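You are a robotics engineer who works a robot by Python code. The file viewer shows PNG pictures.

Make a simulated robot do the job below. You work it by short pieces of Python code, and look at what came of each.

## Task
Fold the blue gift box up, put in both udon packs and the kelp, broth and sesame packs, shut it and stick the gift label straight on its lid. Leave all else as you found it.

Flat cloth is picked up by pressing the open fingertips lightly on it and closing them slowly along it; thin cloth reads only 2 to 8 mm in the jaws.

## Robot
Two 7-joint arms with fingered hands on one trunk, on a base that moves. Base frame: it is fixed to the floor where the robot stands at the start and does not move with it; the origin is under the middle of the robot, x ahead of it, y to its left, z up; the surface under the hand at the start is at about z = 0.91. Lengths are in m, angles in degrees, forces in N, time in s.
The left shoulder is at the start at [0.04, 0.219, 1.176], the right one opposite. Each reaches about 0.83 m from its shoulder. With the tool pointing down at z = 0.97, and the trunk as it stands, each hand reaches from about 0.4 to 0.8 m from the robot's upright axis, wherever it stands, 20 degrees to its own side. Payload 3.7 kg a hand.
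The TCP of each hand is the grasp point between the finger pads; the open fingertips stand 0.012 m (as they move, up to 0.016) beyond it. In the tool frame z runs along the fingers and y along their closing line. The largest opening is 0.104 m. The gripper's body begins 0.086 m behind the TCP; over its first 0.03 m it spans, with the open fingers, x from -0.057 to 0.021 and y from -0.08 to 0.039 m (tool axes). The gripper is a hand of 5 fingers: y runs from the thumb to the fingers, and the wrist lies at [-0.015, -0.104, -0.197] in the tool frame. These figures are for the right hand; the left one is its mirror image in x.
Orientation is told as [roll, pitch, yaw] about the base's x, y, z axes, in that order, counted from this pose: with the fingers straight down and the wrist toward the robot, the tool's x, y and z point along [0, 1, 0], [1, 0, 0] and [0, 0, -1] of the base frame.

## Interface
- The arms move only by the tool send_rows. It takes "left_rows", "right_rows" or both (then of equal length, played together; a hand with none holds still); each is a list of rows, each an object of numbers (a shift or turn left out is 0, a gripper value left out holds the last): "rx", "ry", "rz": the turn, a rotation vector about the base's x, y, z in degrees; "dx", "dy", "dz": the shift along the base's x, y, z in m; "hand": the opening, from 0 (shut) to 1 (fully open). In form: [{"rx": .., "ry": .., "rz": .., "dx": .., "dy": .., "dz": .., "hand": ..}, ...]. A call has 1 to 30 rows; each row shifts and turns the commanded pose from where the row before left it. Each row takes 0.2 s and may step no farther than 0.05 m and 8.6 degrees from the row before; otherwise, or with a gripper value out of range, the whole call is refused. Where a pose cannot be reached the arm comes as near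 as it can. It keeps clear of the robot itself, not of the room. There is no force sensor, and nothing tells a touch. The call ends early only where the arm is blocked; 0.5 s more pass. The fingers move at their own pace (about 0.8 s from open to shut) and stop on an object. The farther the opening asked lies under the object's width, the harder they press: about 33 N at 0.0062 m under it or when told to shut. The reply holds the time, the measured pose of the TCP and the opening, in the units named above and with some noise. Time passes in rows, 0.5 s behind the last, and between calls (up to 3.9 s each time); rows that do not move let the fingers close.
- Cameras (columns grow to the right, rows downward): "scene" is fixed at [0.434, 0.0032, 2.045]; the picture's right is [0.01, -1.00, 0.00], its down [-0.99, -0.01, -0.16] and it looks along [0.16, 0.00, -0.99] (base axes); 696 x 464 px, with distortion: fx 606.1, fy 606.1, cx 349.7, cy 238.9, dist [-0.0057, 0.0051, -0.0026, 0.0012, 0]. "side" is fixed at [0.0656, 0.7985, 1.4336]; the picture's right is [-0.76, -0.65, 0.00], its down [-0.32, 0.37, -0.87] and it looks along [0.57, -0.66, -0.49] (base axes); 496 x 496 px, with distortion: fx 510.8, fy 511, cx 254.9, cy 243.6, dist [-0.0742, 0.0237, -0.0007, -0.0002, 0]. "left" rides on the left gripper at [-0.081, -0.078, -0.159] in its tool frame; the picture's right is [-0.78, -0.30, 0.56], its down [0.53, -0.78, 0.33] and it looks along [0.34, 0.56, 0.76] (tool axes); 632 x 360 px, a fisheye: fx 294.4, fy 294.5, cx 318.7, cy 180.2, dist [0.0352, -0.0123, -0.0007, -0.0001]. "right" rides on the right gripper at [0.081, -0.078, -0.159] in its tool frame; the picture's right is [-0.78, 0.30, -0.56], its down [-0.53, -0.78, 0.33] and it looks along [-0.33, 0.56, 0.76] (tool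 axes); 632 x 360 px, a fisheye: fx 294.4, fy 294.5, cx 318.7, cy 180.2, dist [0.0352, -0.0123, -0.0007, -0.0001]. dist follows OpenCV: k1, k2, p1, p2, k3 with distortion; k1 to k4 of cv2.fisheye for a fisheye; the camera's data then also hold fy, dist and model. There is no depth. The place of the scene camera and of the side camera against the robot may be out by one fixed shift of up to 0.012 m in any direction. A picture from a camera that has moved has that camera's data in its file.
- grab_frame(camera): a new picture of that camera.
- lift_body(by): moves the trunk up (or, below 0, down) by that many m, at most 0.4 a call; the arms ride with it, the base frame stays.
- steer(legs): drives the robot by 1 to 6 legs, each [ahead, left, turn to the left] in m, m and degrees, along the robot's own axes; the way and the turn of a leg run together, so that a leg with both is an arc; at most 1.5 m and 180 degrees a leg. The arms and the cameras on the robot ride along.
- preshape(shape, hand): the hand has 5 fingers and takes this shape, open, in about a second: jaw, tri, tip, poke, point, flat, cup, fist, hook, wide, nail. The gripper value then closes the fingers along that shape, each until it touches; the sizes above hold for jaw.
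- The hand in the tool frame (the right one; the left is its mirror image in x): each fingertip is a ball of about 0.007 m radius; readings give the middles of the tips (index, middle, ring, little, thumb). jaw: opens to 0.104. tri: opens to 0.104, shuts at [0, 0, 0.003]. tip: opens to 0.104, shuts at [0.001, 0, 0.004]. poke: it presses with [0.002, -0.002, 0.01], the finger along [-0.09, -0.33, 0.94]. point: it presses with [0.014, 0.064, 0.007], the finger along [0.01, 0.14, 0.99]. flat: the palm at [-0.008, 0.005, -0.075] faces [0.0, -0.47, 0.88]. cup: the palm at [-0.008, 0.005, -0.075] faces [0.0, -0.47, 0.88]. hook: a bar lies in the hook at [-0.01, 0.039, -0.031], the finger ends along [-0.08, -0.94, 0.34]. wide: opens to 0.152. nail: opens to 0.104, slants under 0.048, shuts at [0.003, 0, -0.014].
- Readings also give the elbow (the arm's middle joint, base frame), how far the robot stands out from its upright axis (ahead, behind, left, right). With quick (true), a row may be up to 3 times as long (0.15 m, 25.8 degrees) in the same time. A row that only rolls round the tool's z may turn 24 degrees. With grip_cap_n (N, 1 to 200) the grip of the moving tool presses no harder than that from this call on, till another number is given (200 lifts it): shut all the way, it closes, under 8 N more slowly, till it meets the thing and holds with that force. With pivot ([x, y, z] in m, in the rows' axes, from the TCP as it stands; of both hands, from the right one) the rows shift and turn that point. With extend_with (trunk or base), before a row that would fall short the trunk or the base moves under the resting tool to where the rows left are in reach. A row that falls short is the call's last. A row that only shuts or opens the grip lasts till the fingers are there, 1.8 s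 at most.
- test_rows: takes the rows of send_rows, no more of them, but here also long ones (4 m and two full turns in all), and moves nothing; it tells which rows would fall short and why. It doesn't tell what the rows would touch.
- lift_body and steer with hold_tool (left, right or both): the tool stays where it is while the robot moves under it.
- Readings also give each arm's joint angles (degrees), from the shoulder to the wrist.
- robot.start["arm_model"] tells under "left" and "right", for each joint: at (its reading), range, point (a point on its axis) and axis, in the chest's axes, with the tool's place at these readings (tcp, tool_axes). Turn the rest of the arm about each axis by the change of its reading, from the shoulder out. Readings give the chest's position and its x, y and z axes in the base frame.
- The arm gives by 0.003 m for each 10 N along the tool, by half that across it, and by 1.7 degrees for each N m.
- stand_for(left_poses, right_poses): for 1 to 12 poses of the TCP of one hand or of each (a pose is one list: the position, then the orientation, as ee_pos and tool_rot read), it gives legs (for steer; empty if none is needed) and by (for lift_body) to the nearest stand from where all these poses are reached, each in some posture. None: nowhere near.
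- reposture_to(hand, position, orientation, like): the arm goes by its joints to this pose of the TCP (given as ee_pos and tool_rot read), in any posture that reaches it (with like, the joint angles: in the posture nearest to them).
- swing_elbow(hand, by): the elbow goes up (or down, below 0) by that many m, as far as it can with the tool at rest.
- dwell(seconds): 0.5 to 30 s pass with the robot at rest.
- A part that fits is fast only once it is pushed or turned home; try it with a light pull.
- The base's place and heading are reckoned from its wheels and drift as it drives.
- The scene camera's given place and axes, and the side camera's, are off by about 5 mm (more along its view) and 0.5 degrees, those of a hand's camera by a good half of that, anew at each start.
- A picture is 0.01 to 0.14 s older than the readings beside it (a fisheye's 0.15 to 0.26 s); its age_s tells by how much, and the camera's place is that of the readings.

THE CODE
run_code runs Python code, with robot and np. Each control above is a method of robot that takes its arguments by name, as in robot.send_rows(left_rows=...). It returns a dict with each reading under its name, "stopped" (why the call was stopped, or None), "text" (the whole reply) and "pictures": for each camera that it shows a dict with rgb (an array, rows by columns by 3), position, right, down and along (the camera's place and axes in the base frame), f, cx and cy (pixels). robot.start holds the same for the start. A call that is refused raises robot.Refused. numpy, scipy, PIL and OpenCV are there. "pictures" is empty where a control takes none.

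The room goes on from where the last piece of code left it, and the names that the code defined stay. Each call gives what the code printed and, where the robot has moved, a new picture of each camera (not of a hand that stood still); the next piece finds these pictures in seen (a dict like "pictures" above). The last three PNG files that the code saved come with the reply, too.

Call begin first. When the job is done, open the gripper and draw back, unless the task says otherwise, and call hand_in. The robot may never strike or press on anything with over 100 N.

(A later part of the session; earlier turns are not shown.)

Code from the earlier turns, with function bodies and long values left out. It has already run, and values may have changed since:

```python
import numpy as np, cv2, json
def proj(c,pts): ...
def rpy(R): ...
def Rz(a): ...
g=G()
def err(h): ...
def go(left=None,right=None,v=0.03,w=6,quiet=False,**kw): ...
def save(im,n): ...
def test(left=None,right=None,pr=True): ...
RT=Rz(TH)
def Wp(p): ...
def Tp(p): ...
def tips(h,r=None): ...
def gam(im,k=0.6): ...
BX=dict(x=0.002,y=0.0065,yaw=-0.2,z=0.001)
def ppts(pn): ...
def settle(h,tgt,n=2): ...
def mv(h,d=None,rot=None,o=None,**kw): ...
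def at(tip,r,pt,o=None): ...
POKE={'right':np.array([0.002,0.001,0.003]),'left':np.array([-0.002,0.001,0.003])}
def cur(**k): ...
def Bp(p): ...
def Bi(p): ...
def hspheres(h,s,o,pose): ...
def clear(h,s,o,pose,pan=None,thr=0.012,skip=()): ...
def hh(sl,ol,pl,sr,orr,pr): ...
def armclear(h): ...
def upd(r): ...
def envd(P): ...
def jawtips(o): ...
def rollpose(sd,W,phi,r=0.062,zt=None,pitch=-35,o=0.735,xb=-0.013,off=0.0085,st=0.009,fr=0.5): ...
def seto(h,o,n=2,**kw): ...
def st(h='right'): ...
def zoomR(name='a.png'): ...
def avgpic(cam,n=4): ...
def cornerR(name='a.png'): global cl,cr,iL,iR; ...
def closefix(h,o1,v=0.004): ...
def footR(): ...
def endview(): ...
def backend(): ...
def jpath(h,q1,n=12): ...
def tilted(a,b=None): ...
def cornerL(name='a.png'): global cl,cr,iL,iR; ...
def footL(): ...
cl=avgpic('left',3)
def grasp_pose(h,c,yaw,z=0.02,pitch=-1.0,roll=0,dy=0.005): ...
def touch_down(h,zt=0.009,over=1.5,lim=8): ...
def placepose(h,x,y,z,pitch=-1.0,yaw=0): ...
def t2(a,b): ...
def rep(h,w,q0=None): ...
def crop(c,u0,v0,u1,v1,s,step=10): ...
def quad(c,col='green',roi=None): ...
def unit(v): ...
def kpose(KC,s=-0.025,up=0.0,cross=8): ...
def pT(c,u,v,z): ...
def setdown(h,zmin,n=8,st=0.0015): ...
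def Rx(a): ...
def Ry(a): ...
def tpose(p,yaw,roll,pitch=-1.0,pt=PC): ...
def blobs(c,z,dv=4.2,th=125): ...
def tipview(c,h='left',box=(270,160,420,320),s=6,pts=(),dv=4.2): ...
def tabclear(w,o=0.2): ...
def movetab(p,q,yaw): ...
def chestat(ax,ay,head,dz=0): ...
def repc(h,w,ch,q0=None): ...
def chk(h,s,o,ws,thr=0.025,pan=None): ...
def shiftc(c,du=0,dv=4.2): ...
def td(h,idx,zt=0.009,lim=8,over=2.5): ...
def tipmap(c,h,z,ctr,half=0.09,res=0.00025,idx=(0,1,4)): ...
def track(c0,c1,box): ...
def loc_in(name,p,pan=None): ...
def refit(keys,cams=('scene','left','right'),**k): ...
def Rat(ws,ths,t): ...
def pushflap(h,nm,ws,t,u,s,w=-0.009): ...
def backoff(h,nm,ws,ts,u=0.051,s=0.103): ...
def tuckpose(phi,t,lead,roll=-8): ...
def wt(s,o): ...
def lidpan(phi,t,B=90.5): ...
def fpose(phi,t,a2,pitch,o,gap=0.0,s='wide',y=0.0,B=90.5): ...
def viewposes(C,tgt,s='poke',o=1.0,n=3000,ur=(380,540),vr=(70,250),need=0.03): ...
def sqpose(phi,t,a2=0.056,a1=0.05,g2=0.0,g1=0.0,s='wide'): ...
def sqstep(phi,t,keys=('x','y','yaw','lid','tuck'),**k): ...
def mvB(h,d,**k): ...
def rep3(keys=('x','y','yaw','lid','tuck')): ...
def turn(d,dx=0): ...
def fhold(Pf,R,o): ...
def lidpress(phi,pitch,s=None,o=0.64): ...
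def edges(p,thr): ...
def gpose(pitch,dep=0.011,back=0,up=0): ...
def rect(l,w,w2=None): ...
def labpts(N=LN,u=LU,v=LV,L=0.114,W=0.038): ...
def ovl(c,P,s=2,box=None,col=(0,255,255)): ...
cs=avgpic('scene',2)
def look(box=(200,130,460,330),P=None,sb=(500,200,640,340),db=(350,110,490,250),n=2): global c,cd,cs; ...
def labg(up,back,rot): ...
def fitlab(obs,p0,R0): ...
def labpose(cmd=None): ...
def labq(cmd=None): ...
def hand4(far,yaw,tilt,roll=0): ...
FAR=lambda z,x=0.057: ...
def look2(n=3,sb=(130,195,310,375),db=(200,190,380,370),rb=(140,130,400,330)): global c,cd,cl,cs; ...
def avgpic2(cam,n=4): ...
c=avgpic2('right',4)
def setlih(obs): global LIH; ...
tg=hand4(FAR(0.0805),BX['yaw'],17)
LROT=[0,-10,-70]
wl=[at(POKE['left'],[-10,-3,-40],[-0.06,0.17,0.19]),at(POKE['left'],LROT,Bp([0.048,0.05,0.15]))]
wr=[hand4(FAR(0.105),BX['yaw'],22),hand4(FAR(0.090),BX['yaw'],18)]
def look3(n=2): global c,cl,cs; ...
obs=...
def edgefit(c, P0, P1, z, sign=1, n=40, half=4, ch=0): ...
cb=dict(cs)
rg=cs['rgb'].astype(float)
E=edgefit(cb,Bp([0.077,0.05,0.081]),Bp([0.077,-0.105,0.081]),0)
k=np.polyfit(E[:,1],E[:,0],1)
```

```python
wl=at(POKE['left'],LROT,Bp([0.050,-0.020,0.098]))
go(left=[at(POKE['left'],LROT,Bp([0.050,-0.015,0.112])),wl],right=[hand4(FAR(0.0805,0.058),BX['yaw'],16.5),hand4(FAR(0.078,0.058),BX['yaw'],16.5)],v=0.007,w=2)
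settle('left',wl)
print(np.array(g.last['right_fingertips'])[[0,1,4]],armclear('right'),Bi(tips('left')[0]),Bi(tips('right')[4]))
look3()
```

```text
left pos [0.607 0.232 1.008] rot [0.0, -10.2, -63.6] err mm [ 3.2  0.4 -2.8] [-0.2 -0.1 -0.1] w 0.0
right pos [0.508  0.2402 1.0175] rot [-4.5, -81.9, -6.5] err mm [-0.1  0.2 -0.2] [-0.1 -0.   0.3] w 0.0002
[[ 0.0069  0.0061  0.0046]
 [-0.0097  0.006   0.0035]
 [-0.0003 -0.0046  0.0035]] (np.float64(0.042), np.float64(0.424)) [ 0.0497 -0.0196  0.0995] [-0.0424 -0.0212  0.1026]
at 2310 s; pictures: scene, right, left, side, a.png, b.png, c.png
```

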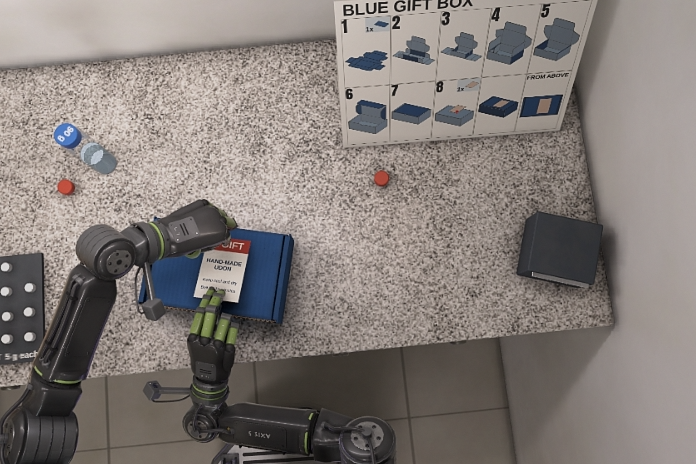

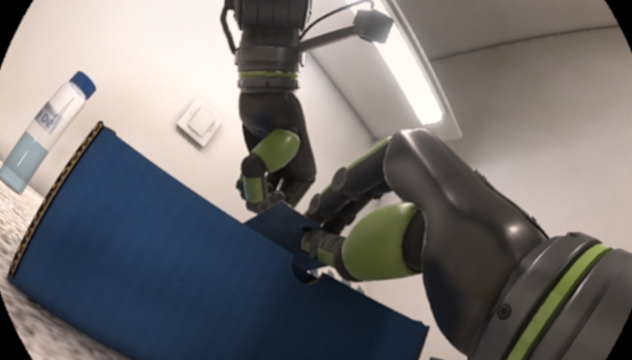

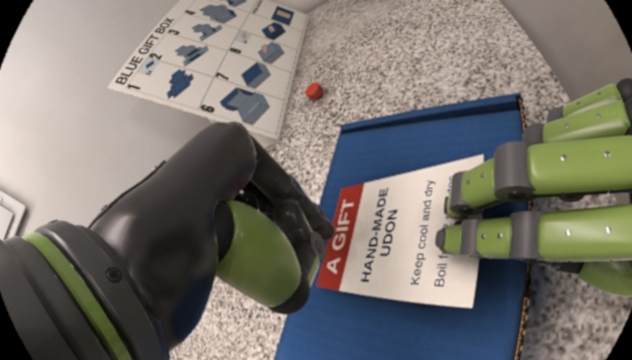

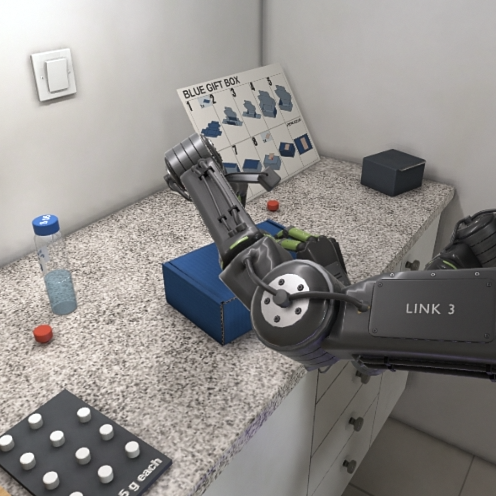

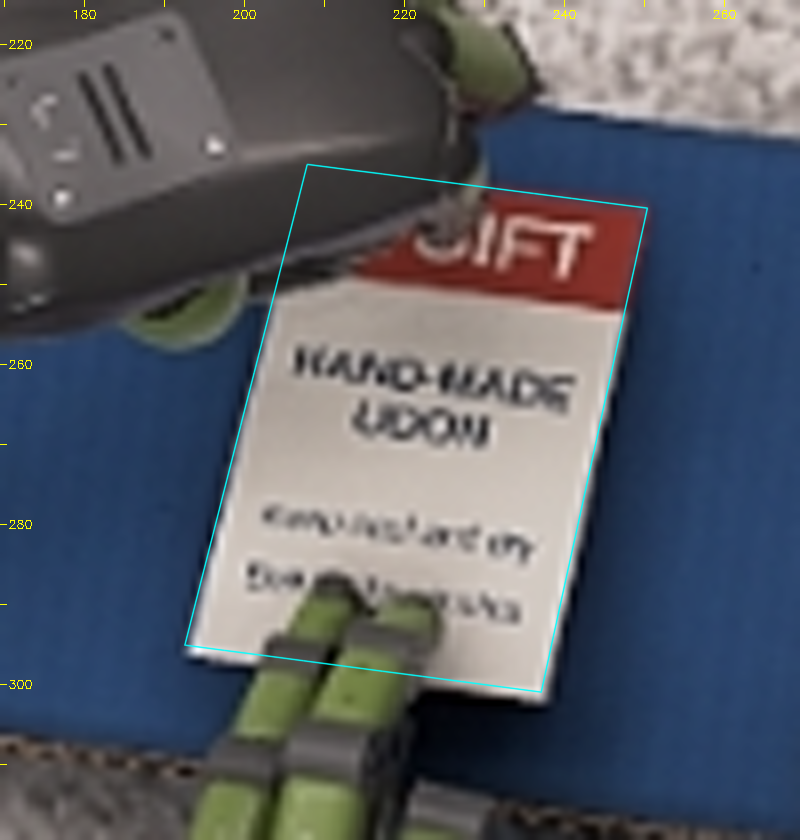

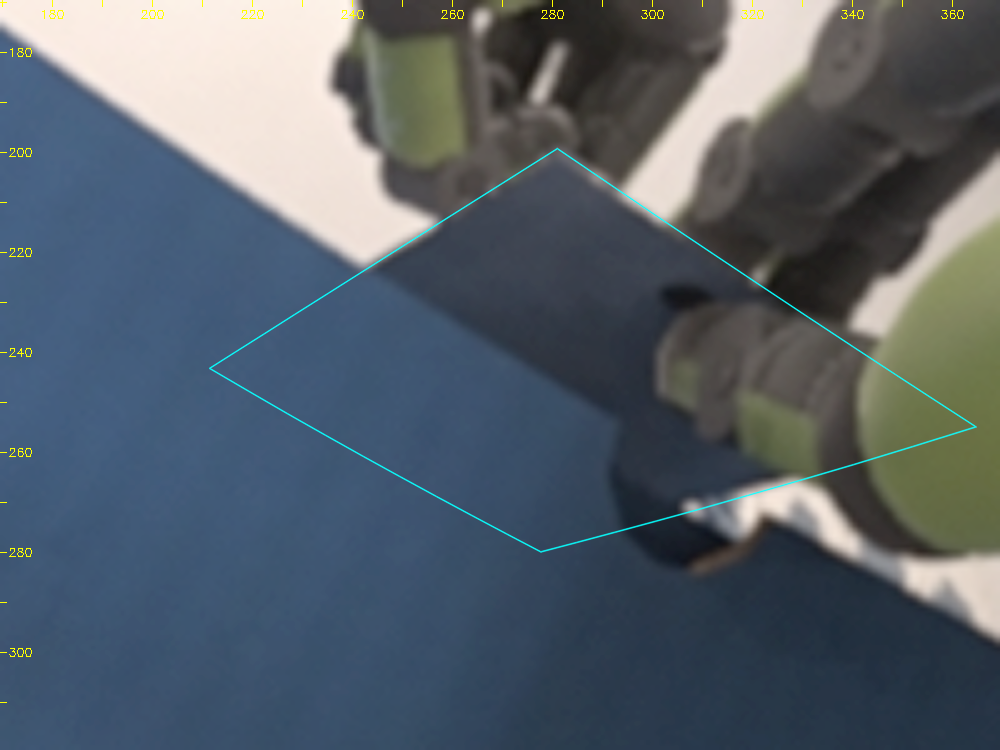

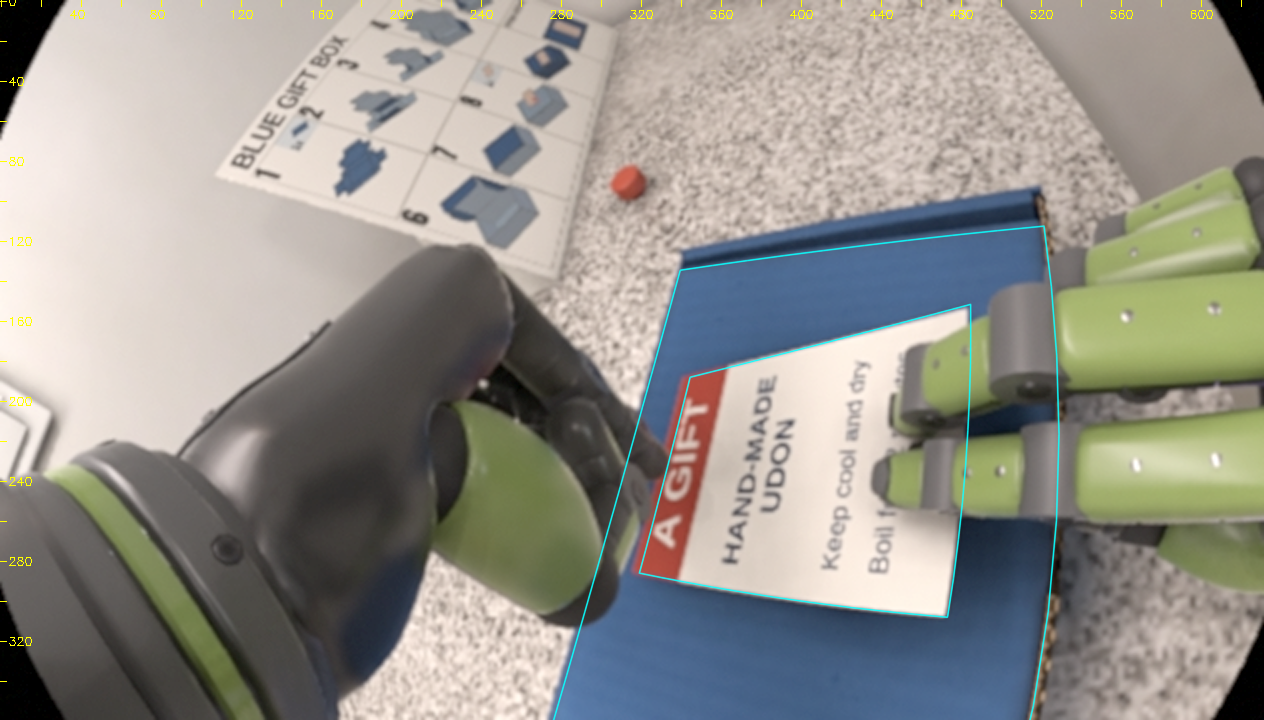

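```python
def avgtip(h,i=0,n=4):
    P=[];E=[]
    for k in range(n):
        upd(robot.grab_frame(camera='side')) if False else None
        r=robot.grab_frame(camera=h)
        if h+'_ee_pos' in r: upd(r)
        P.append(Bi(tips(h)[i]));E.append(err(h)[0]@RT)
    return np.mean(P,0).round(4),np.mean(E,0).round(1),np.array(g.last[h+'_fingertips'])[i]
print(avgtip('left'))
for dz in(0.004,0.003,0.0015,0.0015,0.0015):
    mv('left',[0,0,-dz],quiet=True);a=avgtip('left',n=3);print(a)
look3(1)
```

```text
(array([ 0.0497, -0.0196,  0.0995]), array([ 2.3, -0.1, -0.1]), array([-0.002 ,  0.    ,  0.0033]))
(array([ 0.0494, -0.0204,  0.0945]), array([ 1.8, -0.9, -1.1]), array([-0.002 ,  0.    ,  0.0033]))
(array([ 0.0493, -0.0198,  0.0927]), array([ 1.8, -0.3,  0.1]), array([-0.002 ,  0.    ,  0.0033]))
(array([ 0.0504, -0.0199,  0.0905]), array([ 2.8, -0.6, -0.6]), array([-0.002 ,  0.    ,  0.0033]))
(array([ 0.0504, -0.0199,  0.09  ]), array([ 2.8, -0.6,  0.4]), array([-0.002 ,  0.    ,  0.0033]))
(array([ 0.0503, -0.0202,  0.09  ]), array([ 2.7, -0.9,  1.9]), array([-0.002 ,  0.    ,  0.0033]))
at 2313 s; pictures: scene, left, side, a.png, b.png, c.png
```

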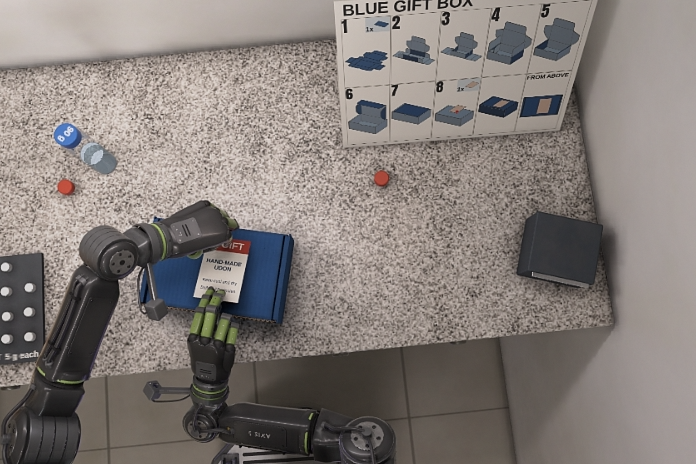

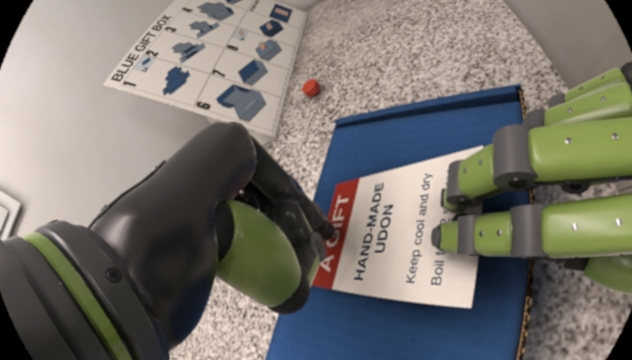

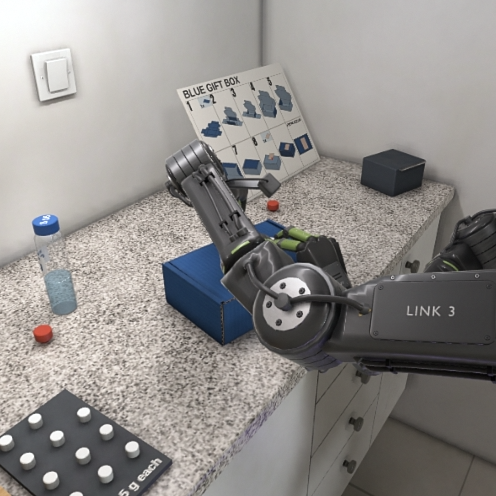

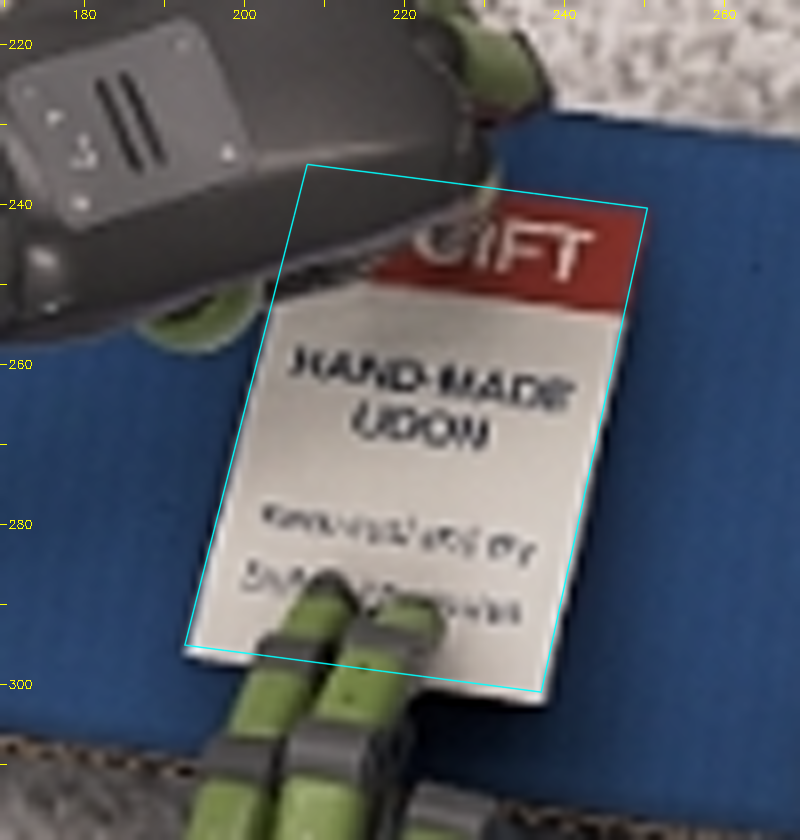

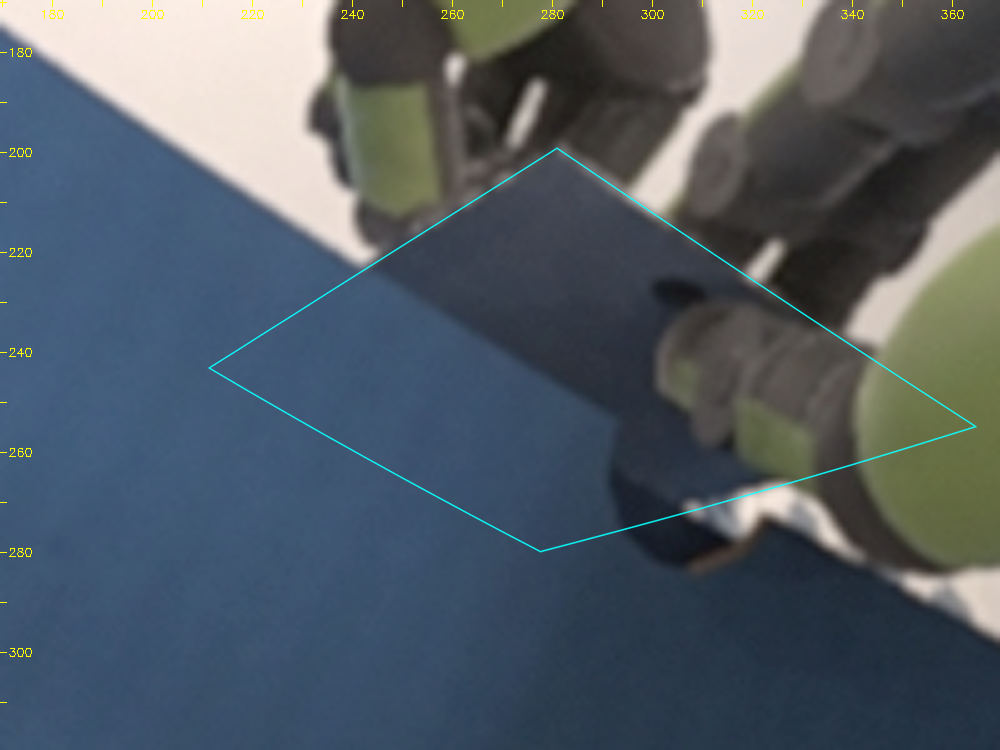

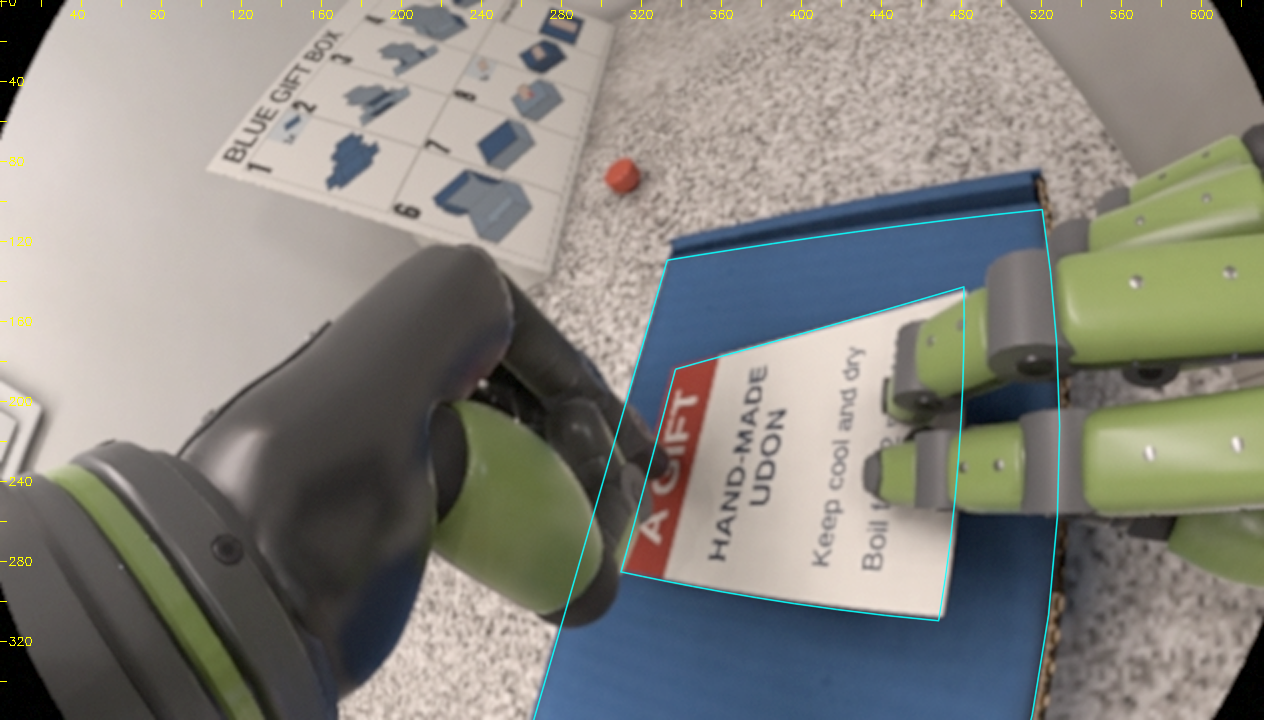

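```python
p,R=g.cmd['right']
go(right=(p+np.array([0,0,0.002]),R,None),quiet=True)
seto('right',0.10,3)
print(np.array(g.last['right_fingertips'])[[0,1,4]],Bi(tips('right')[4]),avgtip('left',n=1))
TH_=np.array(g.last['right_fingertips'])[4]
wr=at(TH_,[0,-64,BX['yaw']],Bp([-0.0435,-0.021,0.097]))
print(clear('right','tri',0.1,wr,cur(),0.02),hh('poke',1,g.cmd['left'],'tri',0.1,wr),test(right=wr,pr=False)[:60])
go(right=wr,v=0.004,w=3)
print(np.array(g.last['right_fingertips'])[[0,1,4]],Bi(tips('right')[4]),avgtip('left',n=2),armclear('right'))
def look4(n=1):
    global c,cs,cl
    c=avgpic2('right',n);cs=avgpic('scene',n);cl=shiftc(avgpic2('left',n))
    tq=[Bp([x+.001,y-0.020,0.0778+x*0.04]) for x,y in((-.057,.038),(.057,.038),(.057,-.038),(-.057,-.038))]
    save(ovl(cs,[tq],8,(170,215,270,320)),'a.png')
    save(gam(ovl(c,[tq],5,(170,170,370,320)),.75),'b.png')
    save(gam(ovl(cl,[tq],3,(260,60,632,360)),.75),'c.png')
look4()
```

```text
[[ 0.0091  0.0113  0.0044]
 [-0.0094  0.0115  0.0041]
 [-0.0005 -0.0121  0.0027]] [-0.0451 -0.022   0.0967] (array([ 0.05  , -0.0204,  0.0893]), array([1.7, 0.3, 1.1]), array([-0.0018,  0.0014,  0.0035]))
{'F': 'th2:10 th3:11', 'lid': 'th3:13 th2:13', 'tuck': 'th3:14 th2:14'} (44, 'th2', 'idx3') every row is in reach
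right fingertips at the last pose, as 
right pos [0.5123 0.2391 1.0179] rot [0.0, -64.2, -6.8] err mm [-0.4 -0.6 -1.2] [-0.  -0.2  0.1] w 0.0074
[[ 0.0091  0.0113  0.0044]
 [-0.0094  0.0115  0.0041]
 [-0.0005 -0.0121  0.0027]] [-0.0437 -0.0216  0.0958] (array([ 0.0501, -0.0209,  0.0887]), array([ 1.7, -0.2,  0.5]), array([-0.0018,  0.0014,  0.0035])) (np.float64(0.088), np.float64(0.401))
at 2317 s; pictures: scene, right, side, a.png, b.png, c.png
```

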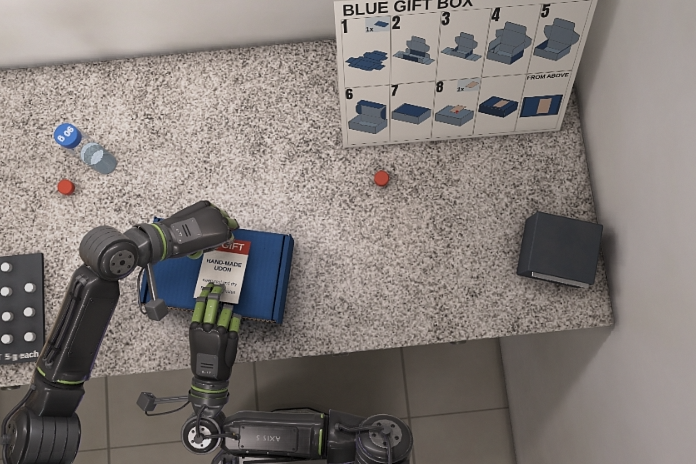

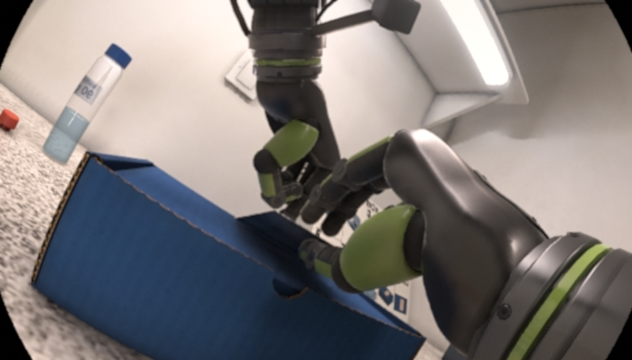

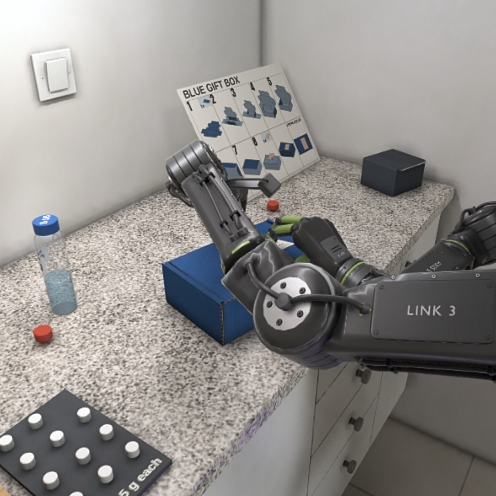

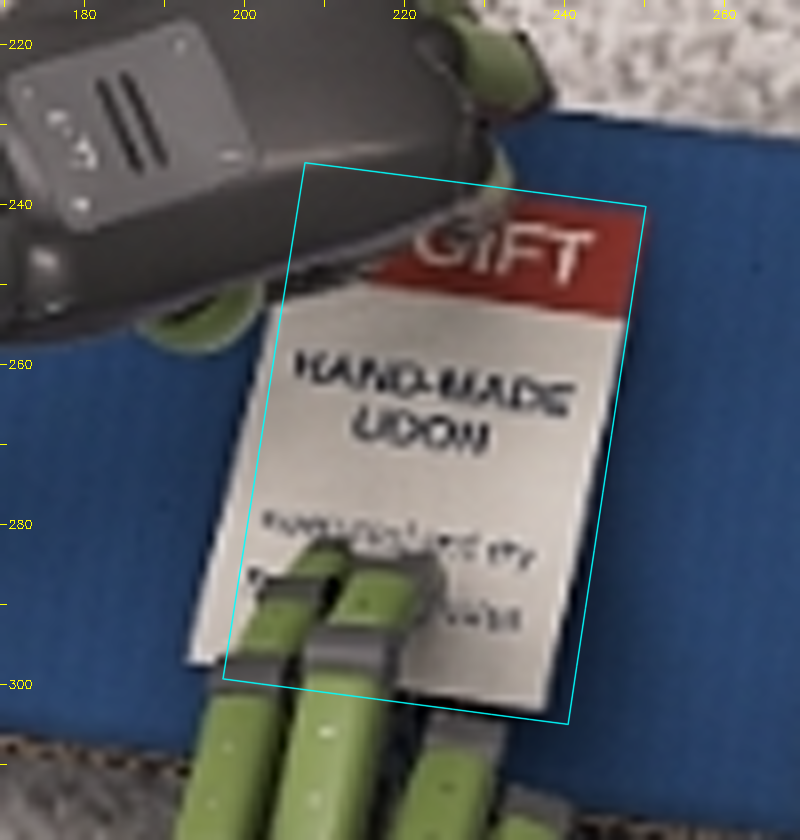

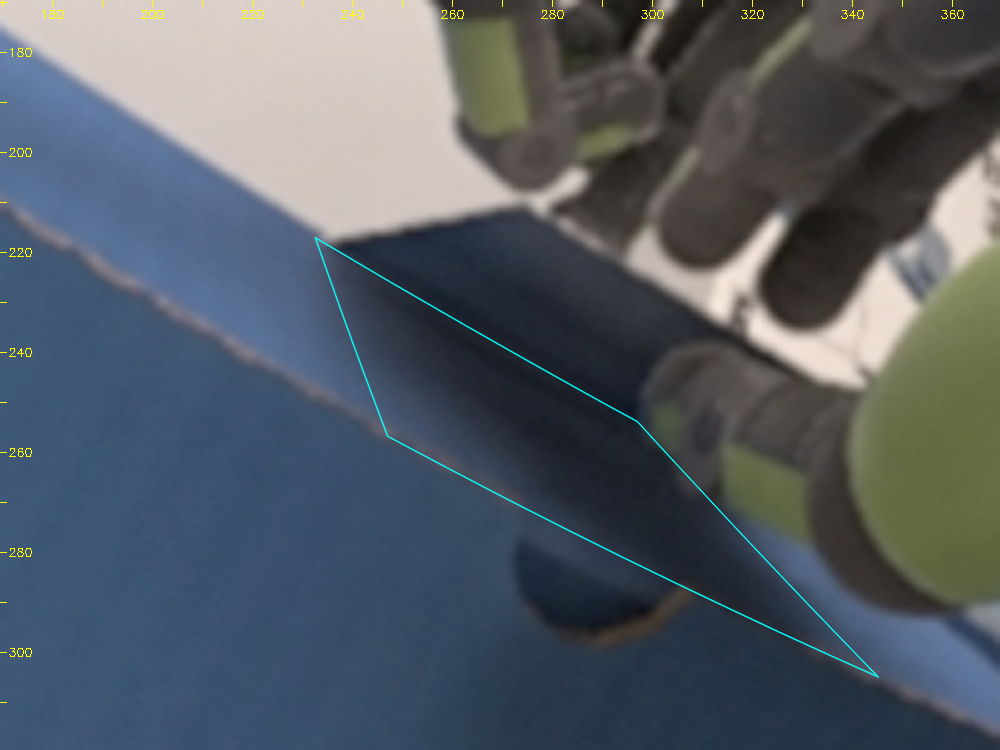

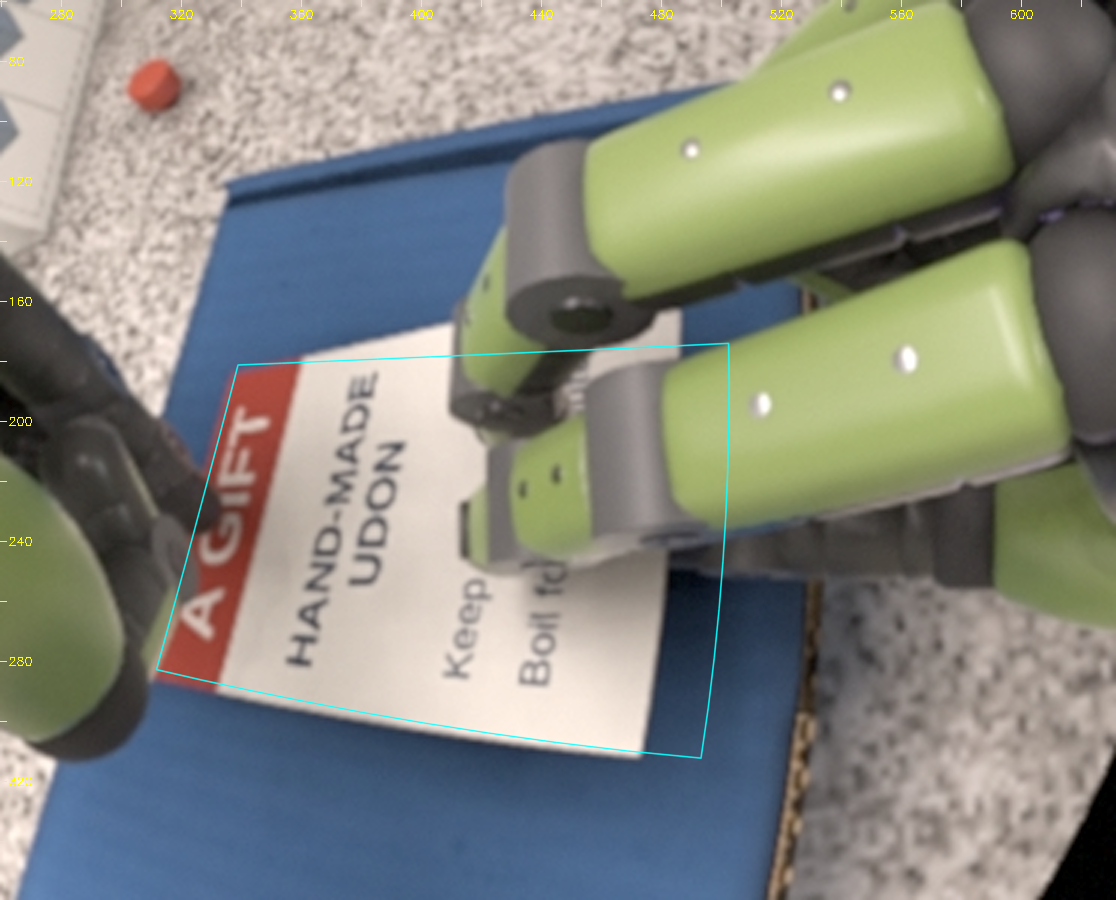

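```python
seto('right',0.2,3)
TH_=np.array(g.last['right_fingertips'])[4];print(TH_,Bi(tips('right')[4]))
wr=at(TH_,[0,-54,BX['yaw']],Bp([-0.046,-0.021,0.0875]))
print(clear('right','tri',0.2,wr,cur(),0.02),hh('poke',1,g.cmd['left'],'tri',0.2,wr),test(right=wr,pr=False)[:60])
pl_,Rl_=g.cmd['left']
go(right=wr,left=(pl_+np.array([0,0,-0.002]),Rl_,None),v=0.003,w=2.5)
print(Bi(tips('right')[4]),avgtip('left',n=2),armclear('right'))
look4()
```

```text
[ 0.0005 -0.018   0.0033] [-0.0454 -0.0205  0.0921]
{'F': 'th3:6 th2:6', 'lid': 'th3:5 th2:9', 'tuck': 'th3:9 th2:9'} (38, 'th2', 'idx3') every row is in reach
right fingertips at the last pose, as 
left pos [0.6034 0.2312 1.0014] rot [-0.1, -10.2, -63.6] err mm [1.7 0.1 2. ] [-0.  -0.2 -0.2] w 0.0
right pos [0.5147 0.2386 1.0127] rot [-0.3, -54.2, -6.6] err mm [-0.4  0.2 -1.3] [-0.2 -0.2  0. ] w 0.0204
[-0.0463 -0.0209  0.0862] (array([ 0.0435, -0.014 ,  0.0912]), array([ 1.7, -0. ,  2. ]), array([-0.0036, -0.0071, -0.0011])) (np.float64(0.111), np.float64(0.403))
at 2320 s; pictures: scene, right, side, a.png, b.png, c.png
```

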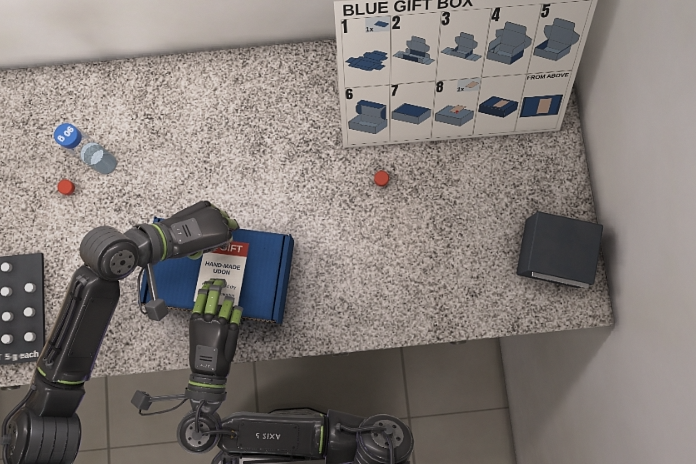

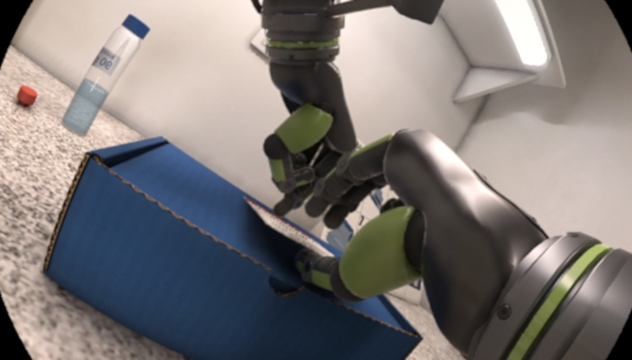

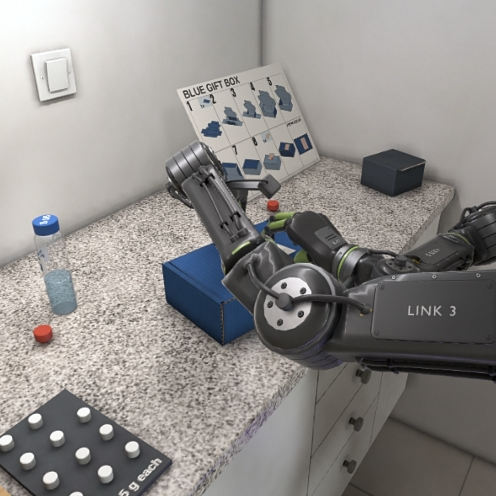

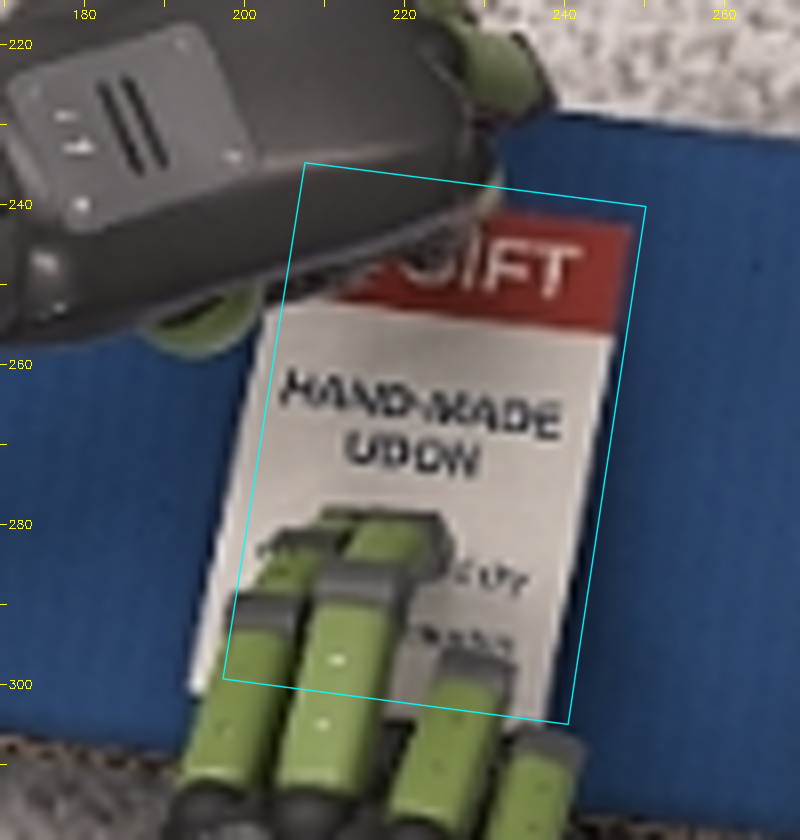

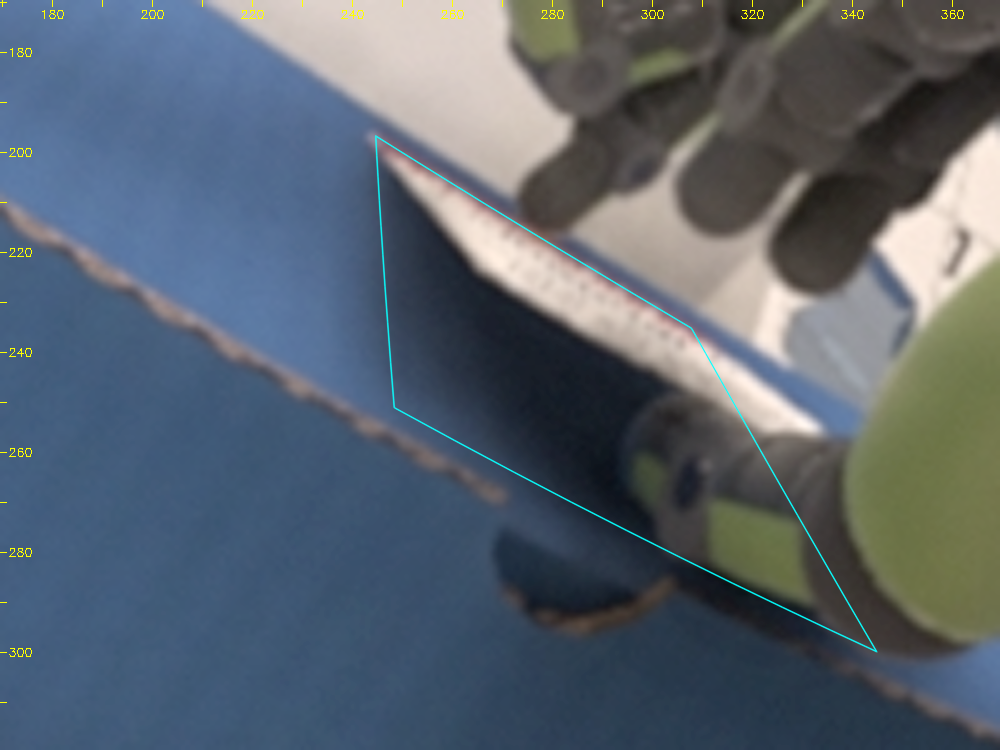

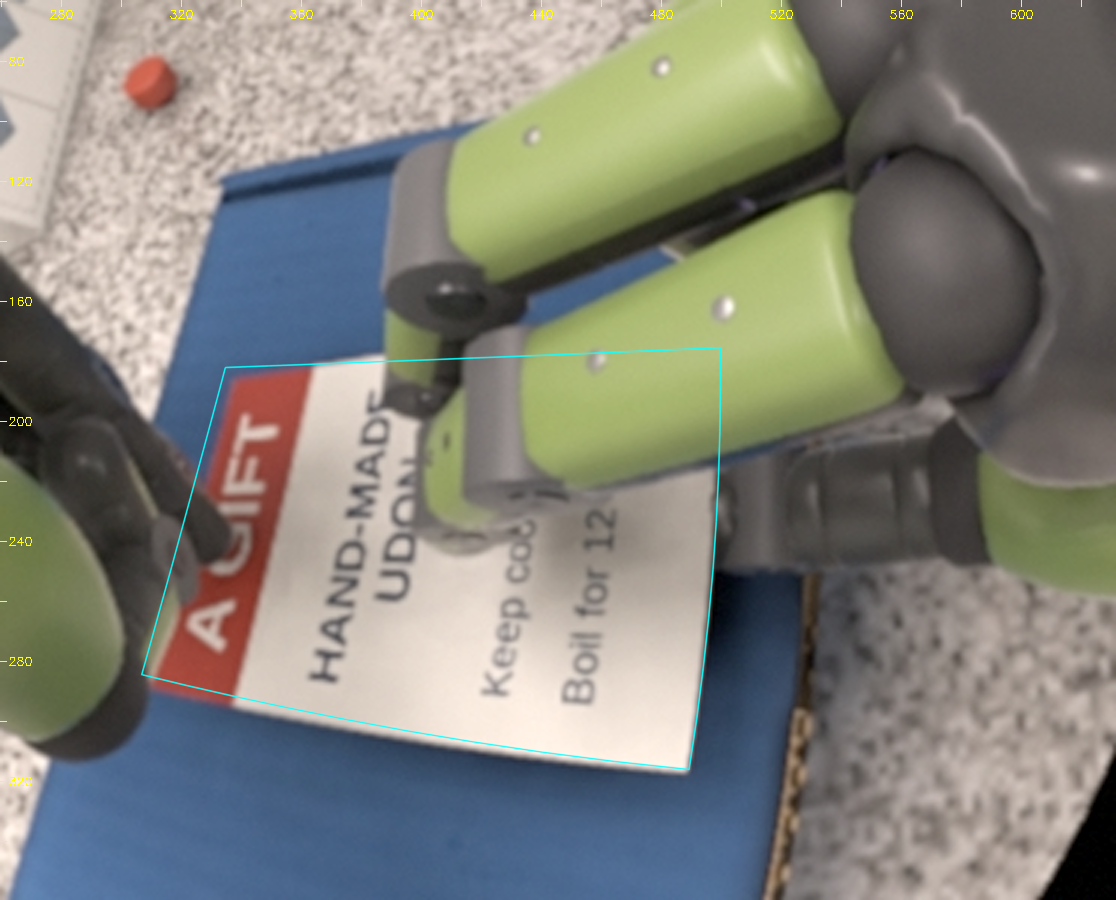

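```python
def shiftB(h,d):
    p,R=g.cmd[h];return (p+RT@Rz(BX['yaw'])@np.array(d,float),R,None)
go(left=shiftB('left',[0.0045,-0.003,0]),right=shiftB('right',[0.002,-0.002,0]),v=0.0015)
print(Bi(tips('right')[4]),avgtip('left',n=2))
look4(2)
```

```text
left pos [0.6083 0.2286 0.9995] rot [-0.1, -10.1, -63.6] err mm [2.5 1.1 0.1] [ 0.1 -0.2 -0.2] w 0.0
right pos [0.5174 0.2357 1.0116] rot [-0.3, -54.3, -6.6] err mm [ 0.6 -0.5 -2.4] [-0.2 -0.3  0. ] w 0.0216
[-0.0433 -0.0234  0.0851] (array([ 0.0468, -0.0151,  0.0894]), array([2.6, 0.8, 0.1]), array([-0.0047, -0.0089, -0.0015]))
at 2322 s; pictures: scene, right, left, side, a.png, b.png, c.png
```

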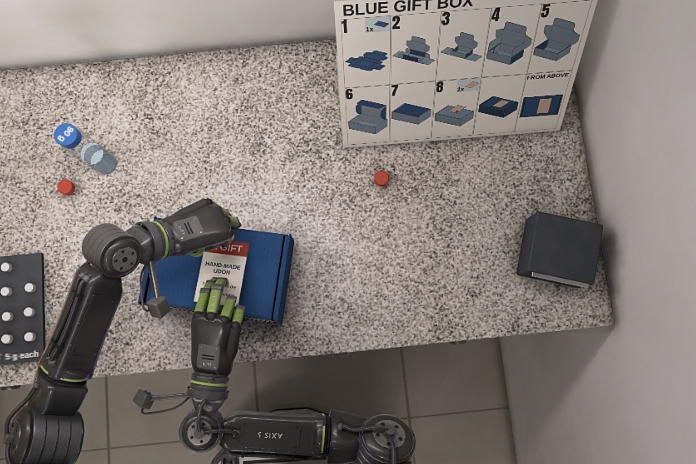

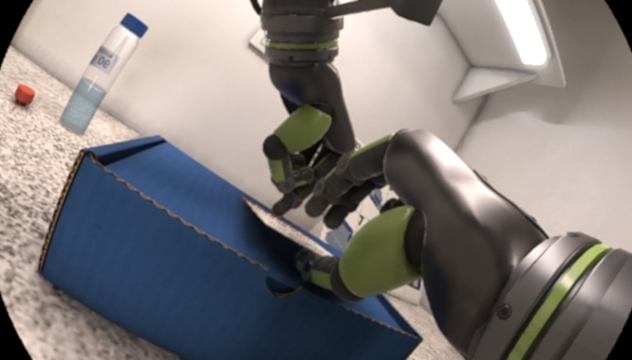

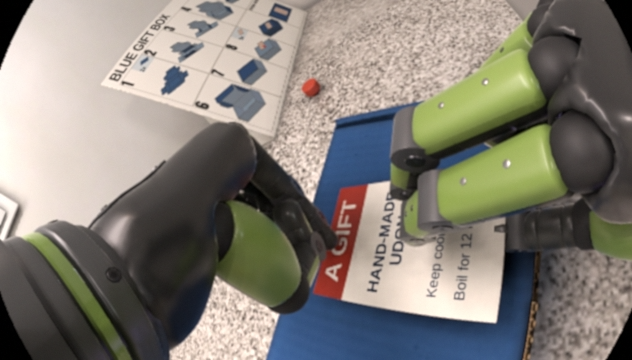

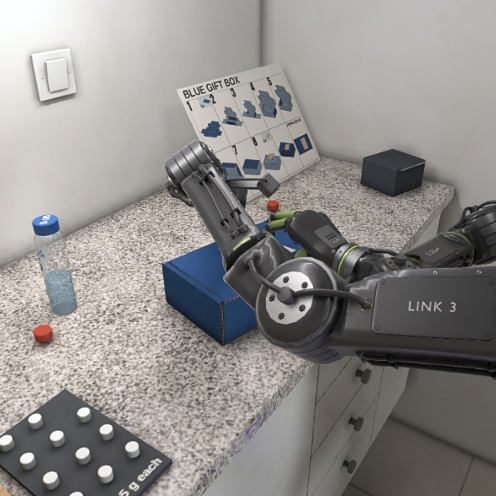

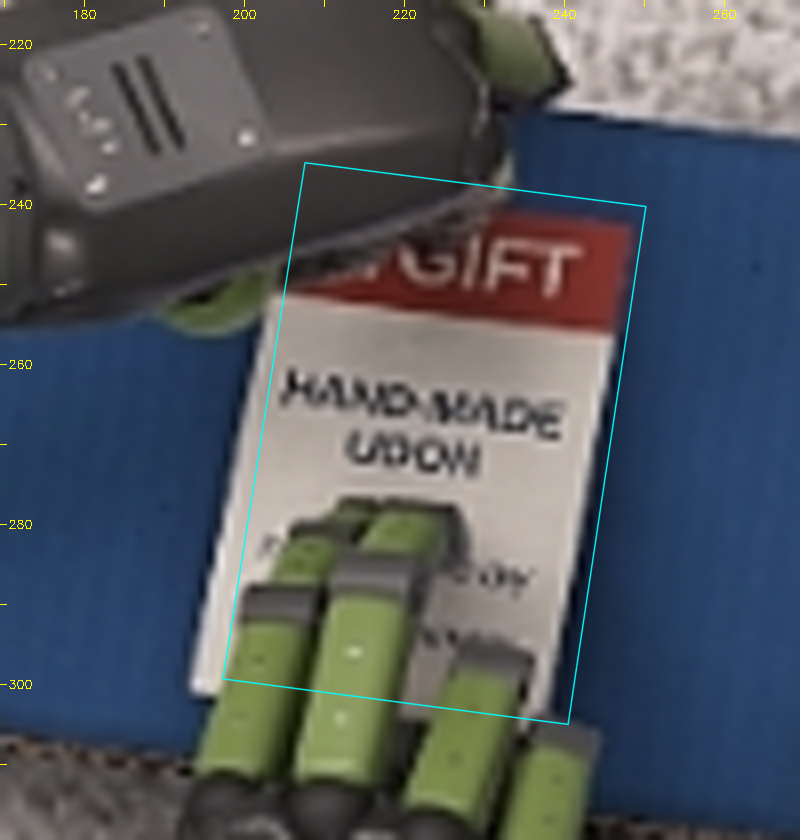

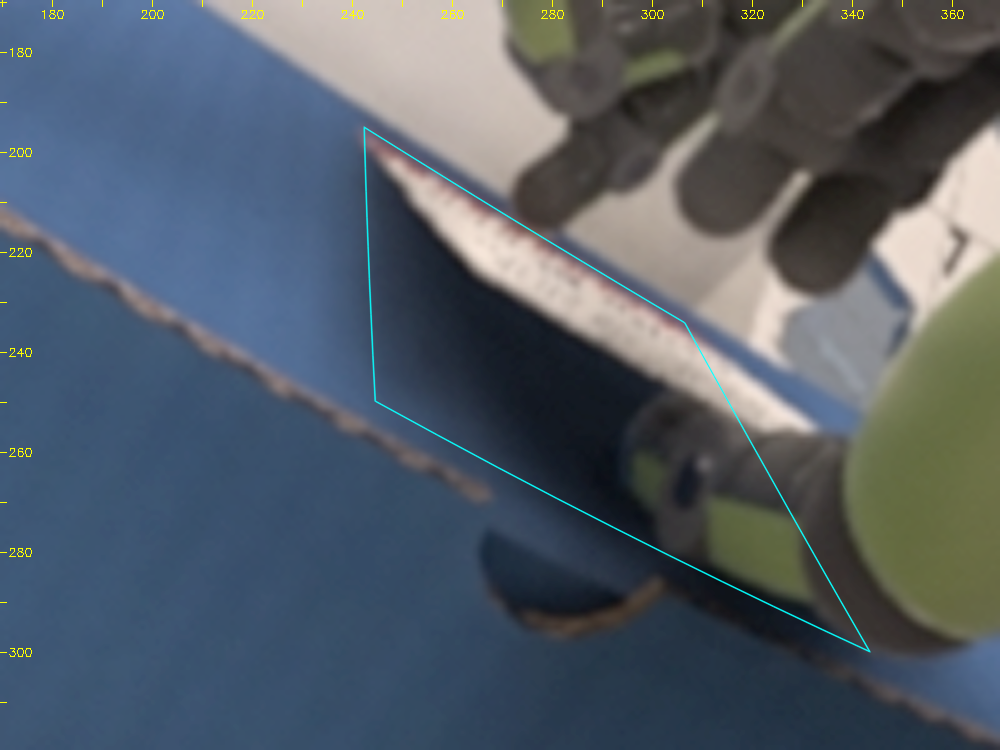

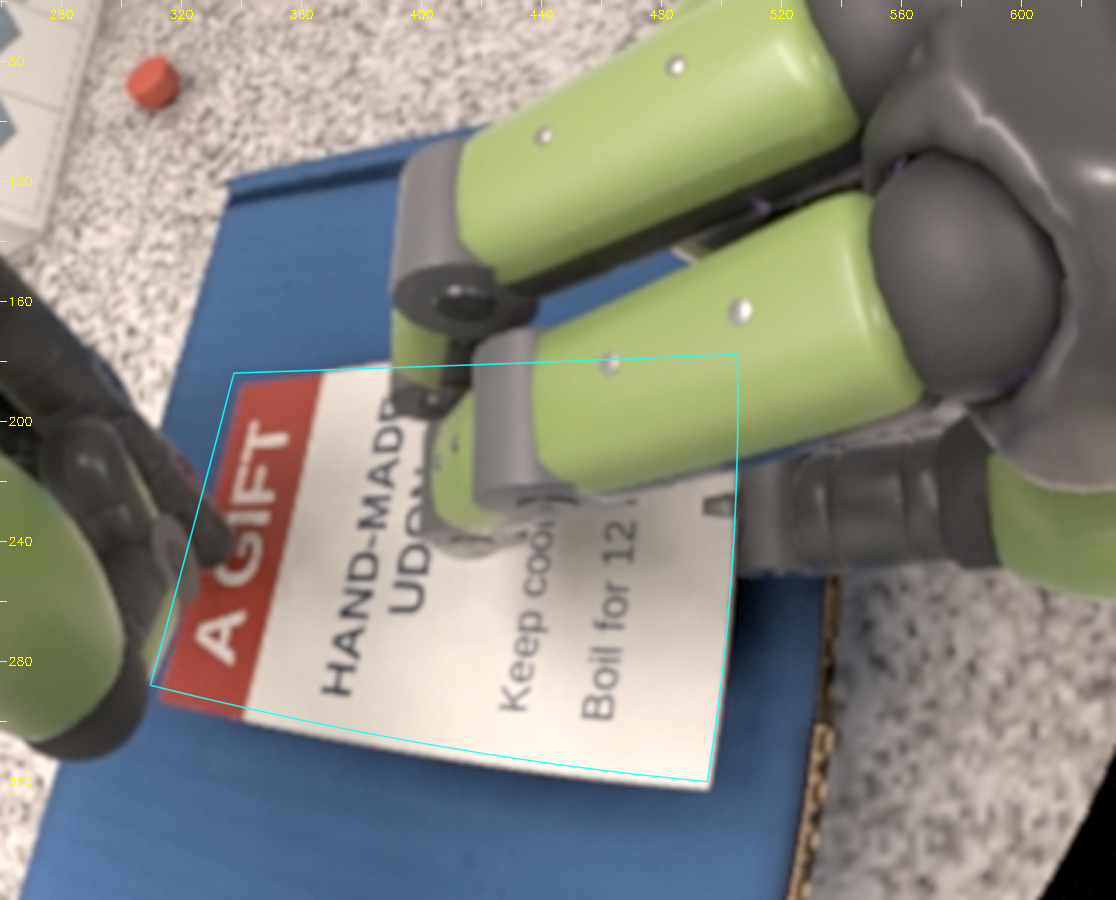

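```python
for dz in(0.002,0.002,0.002,0.003):
    mv('left',[0,0,dz],quiet=True);print(avgtip('left',n=1))
look4(2)
```

```text
(array([ 0.0514, -0.0204,  0.0884]), array([ 1.6,  0.6, -1.2]), array([-0.0028, -0.0022,  0.0014]))
(array([ 0.0531, -0.0207,  0.0893]), array([ 2.2,  0.6, -1.7]), array([-0.002 , -0.0013,  0.0022]))
(array([ 0.0517, -0.0212,  0.0921]), array([ 0.6,  0.4, -0.9]), array([-0.002 , -0.0013,  0.0022]))
(array([ 0.0524, -0.0205,  0.0938]), array([ 1.5,  0.9, -2.2]), array([-0.002 , -0.0013,  0.0022]))
at 2324 s; pictures: scene, left, side, a.png, b.png, c.png
```

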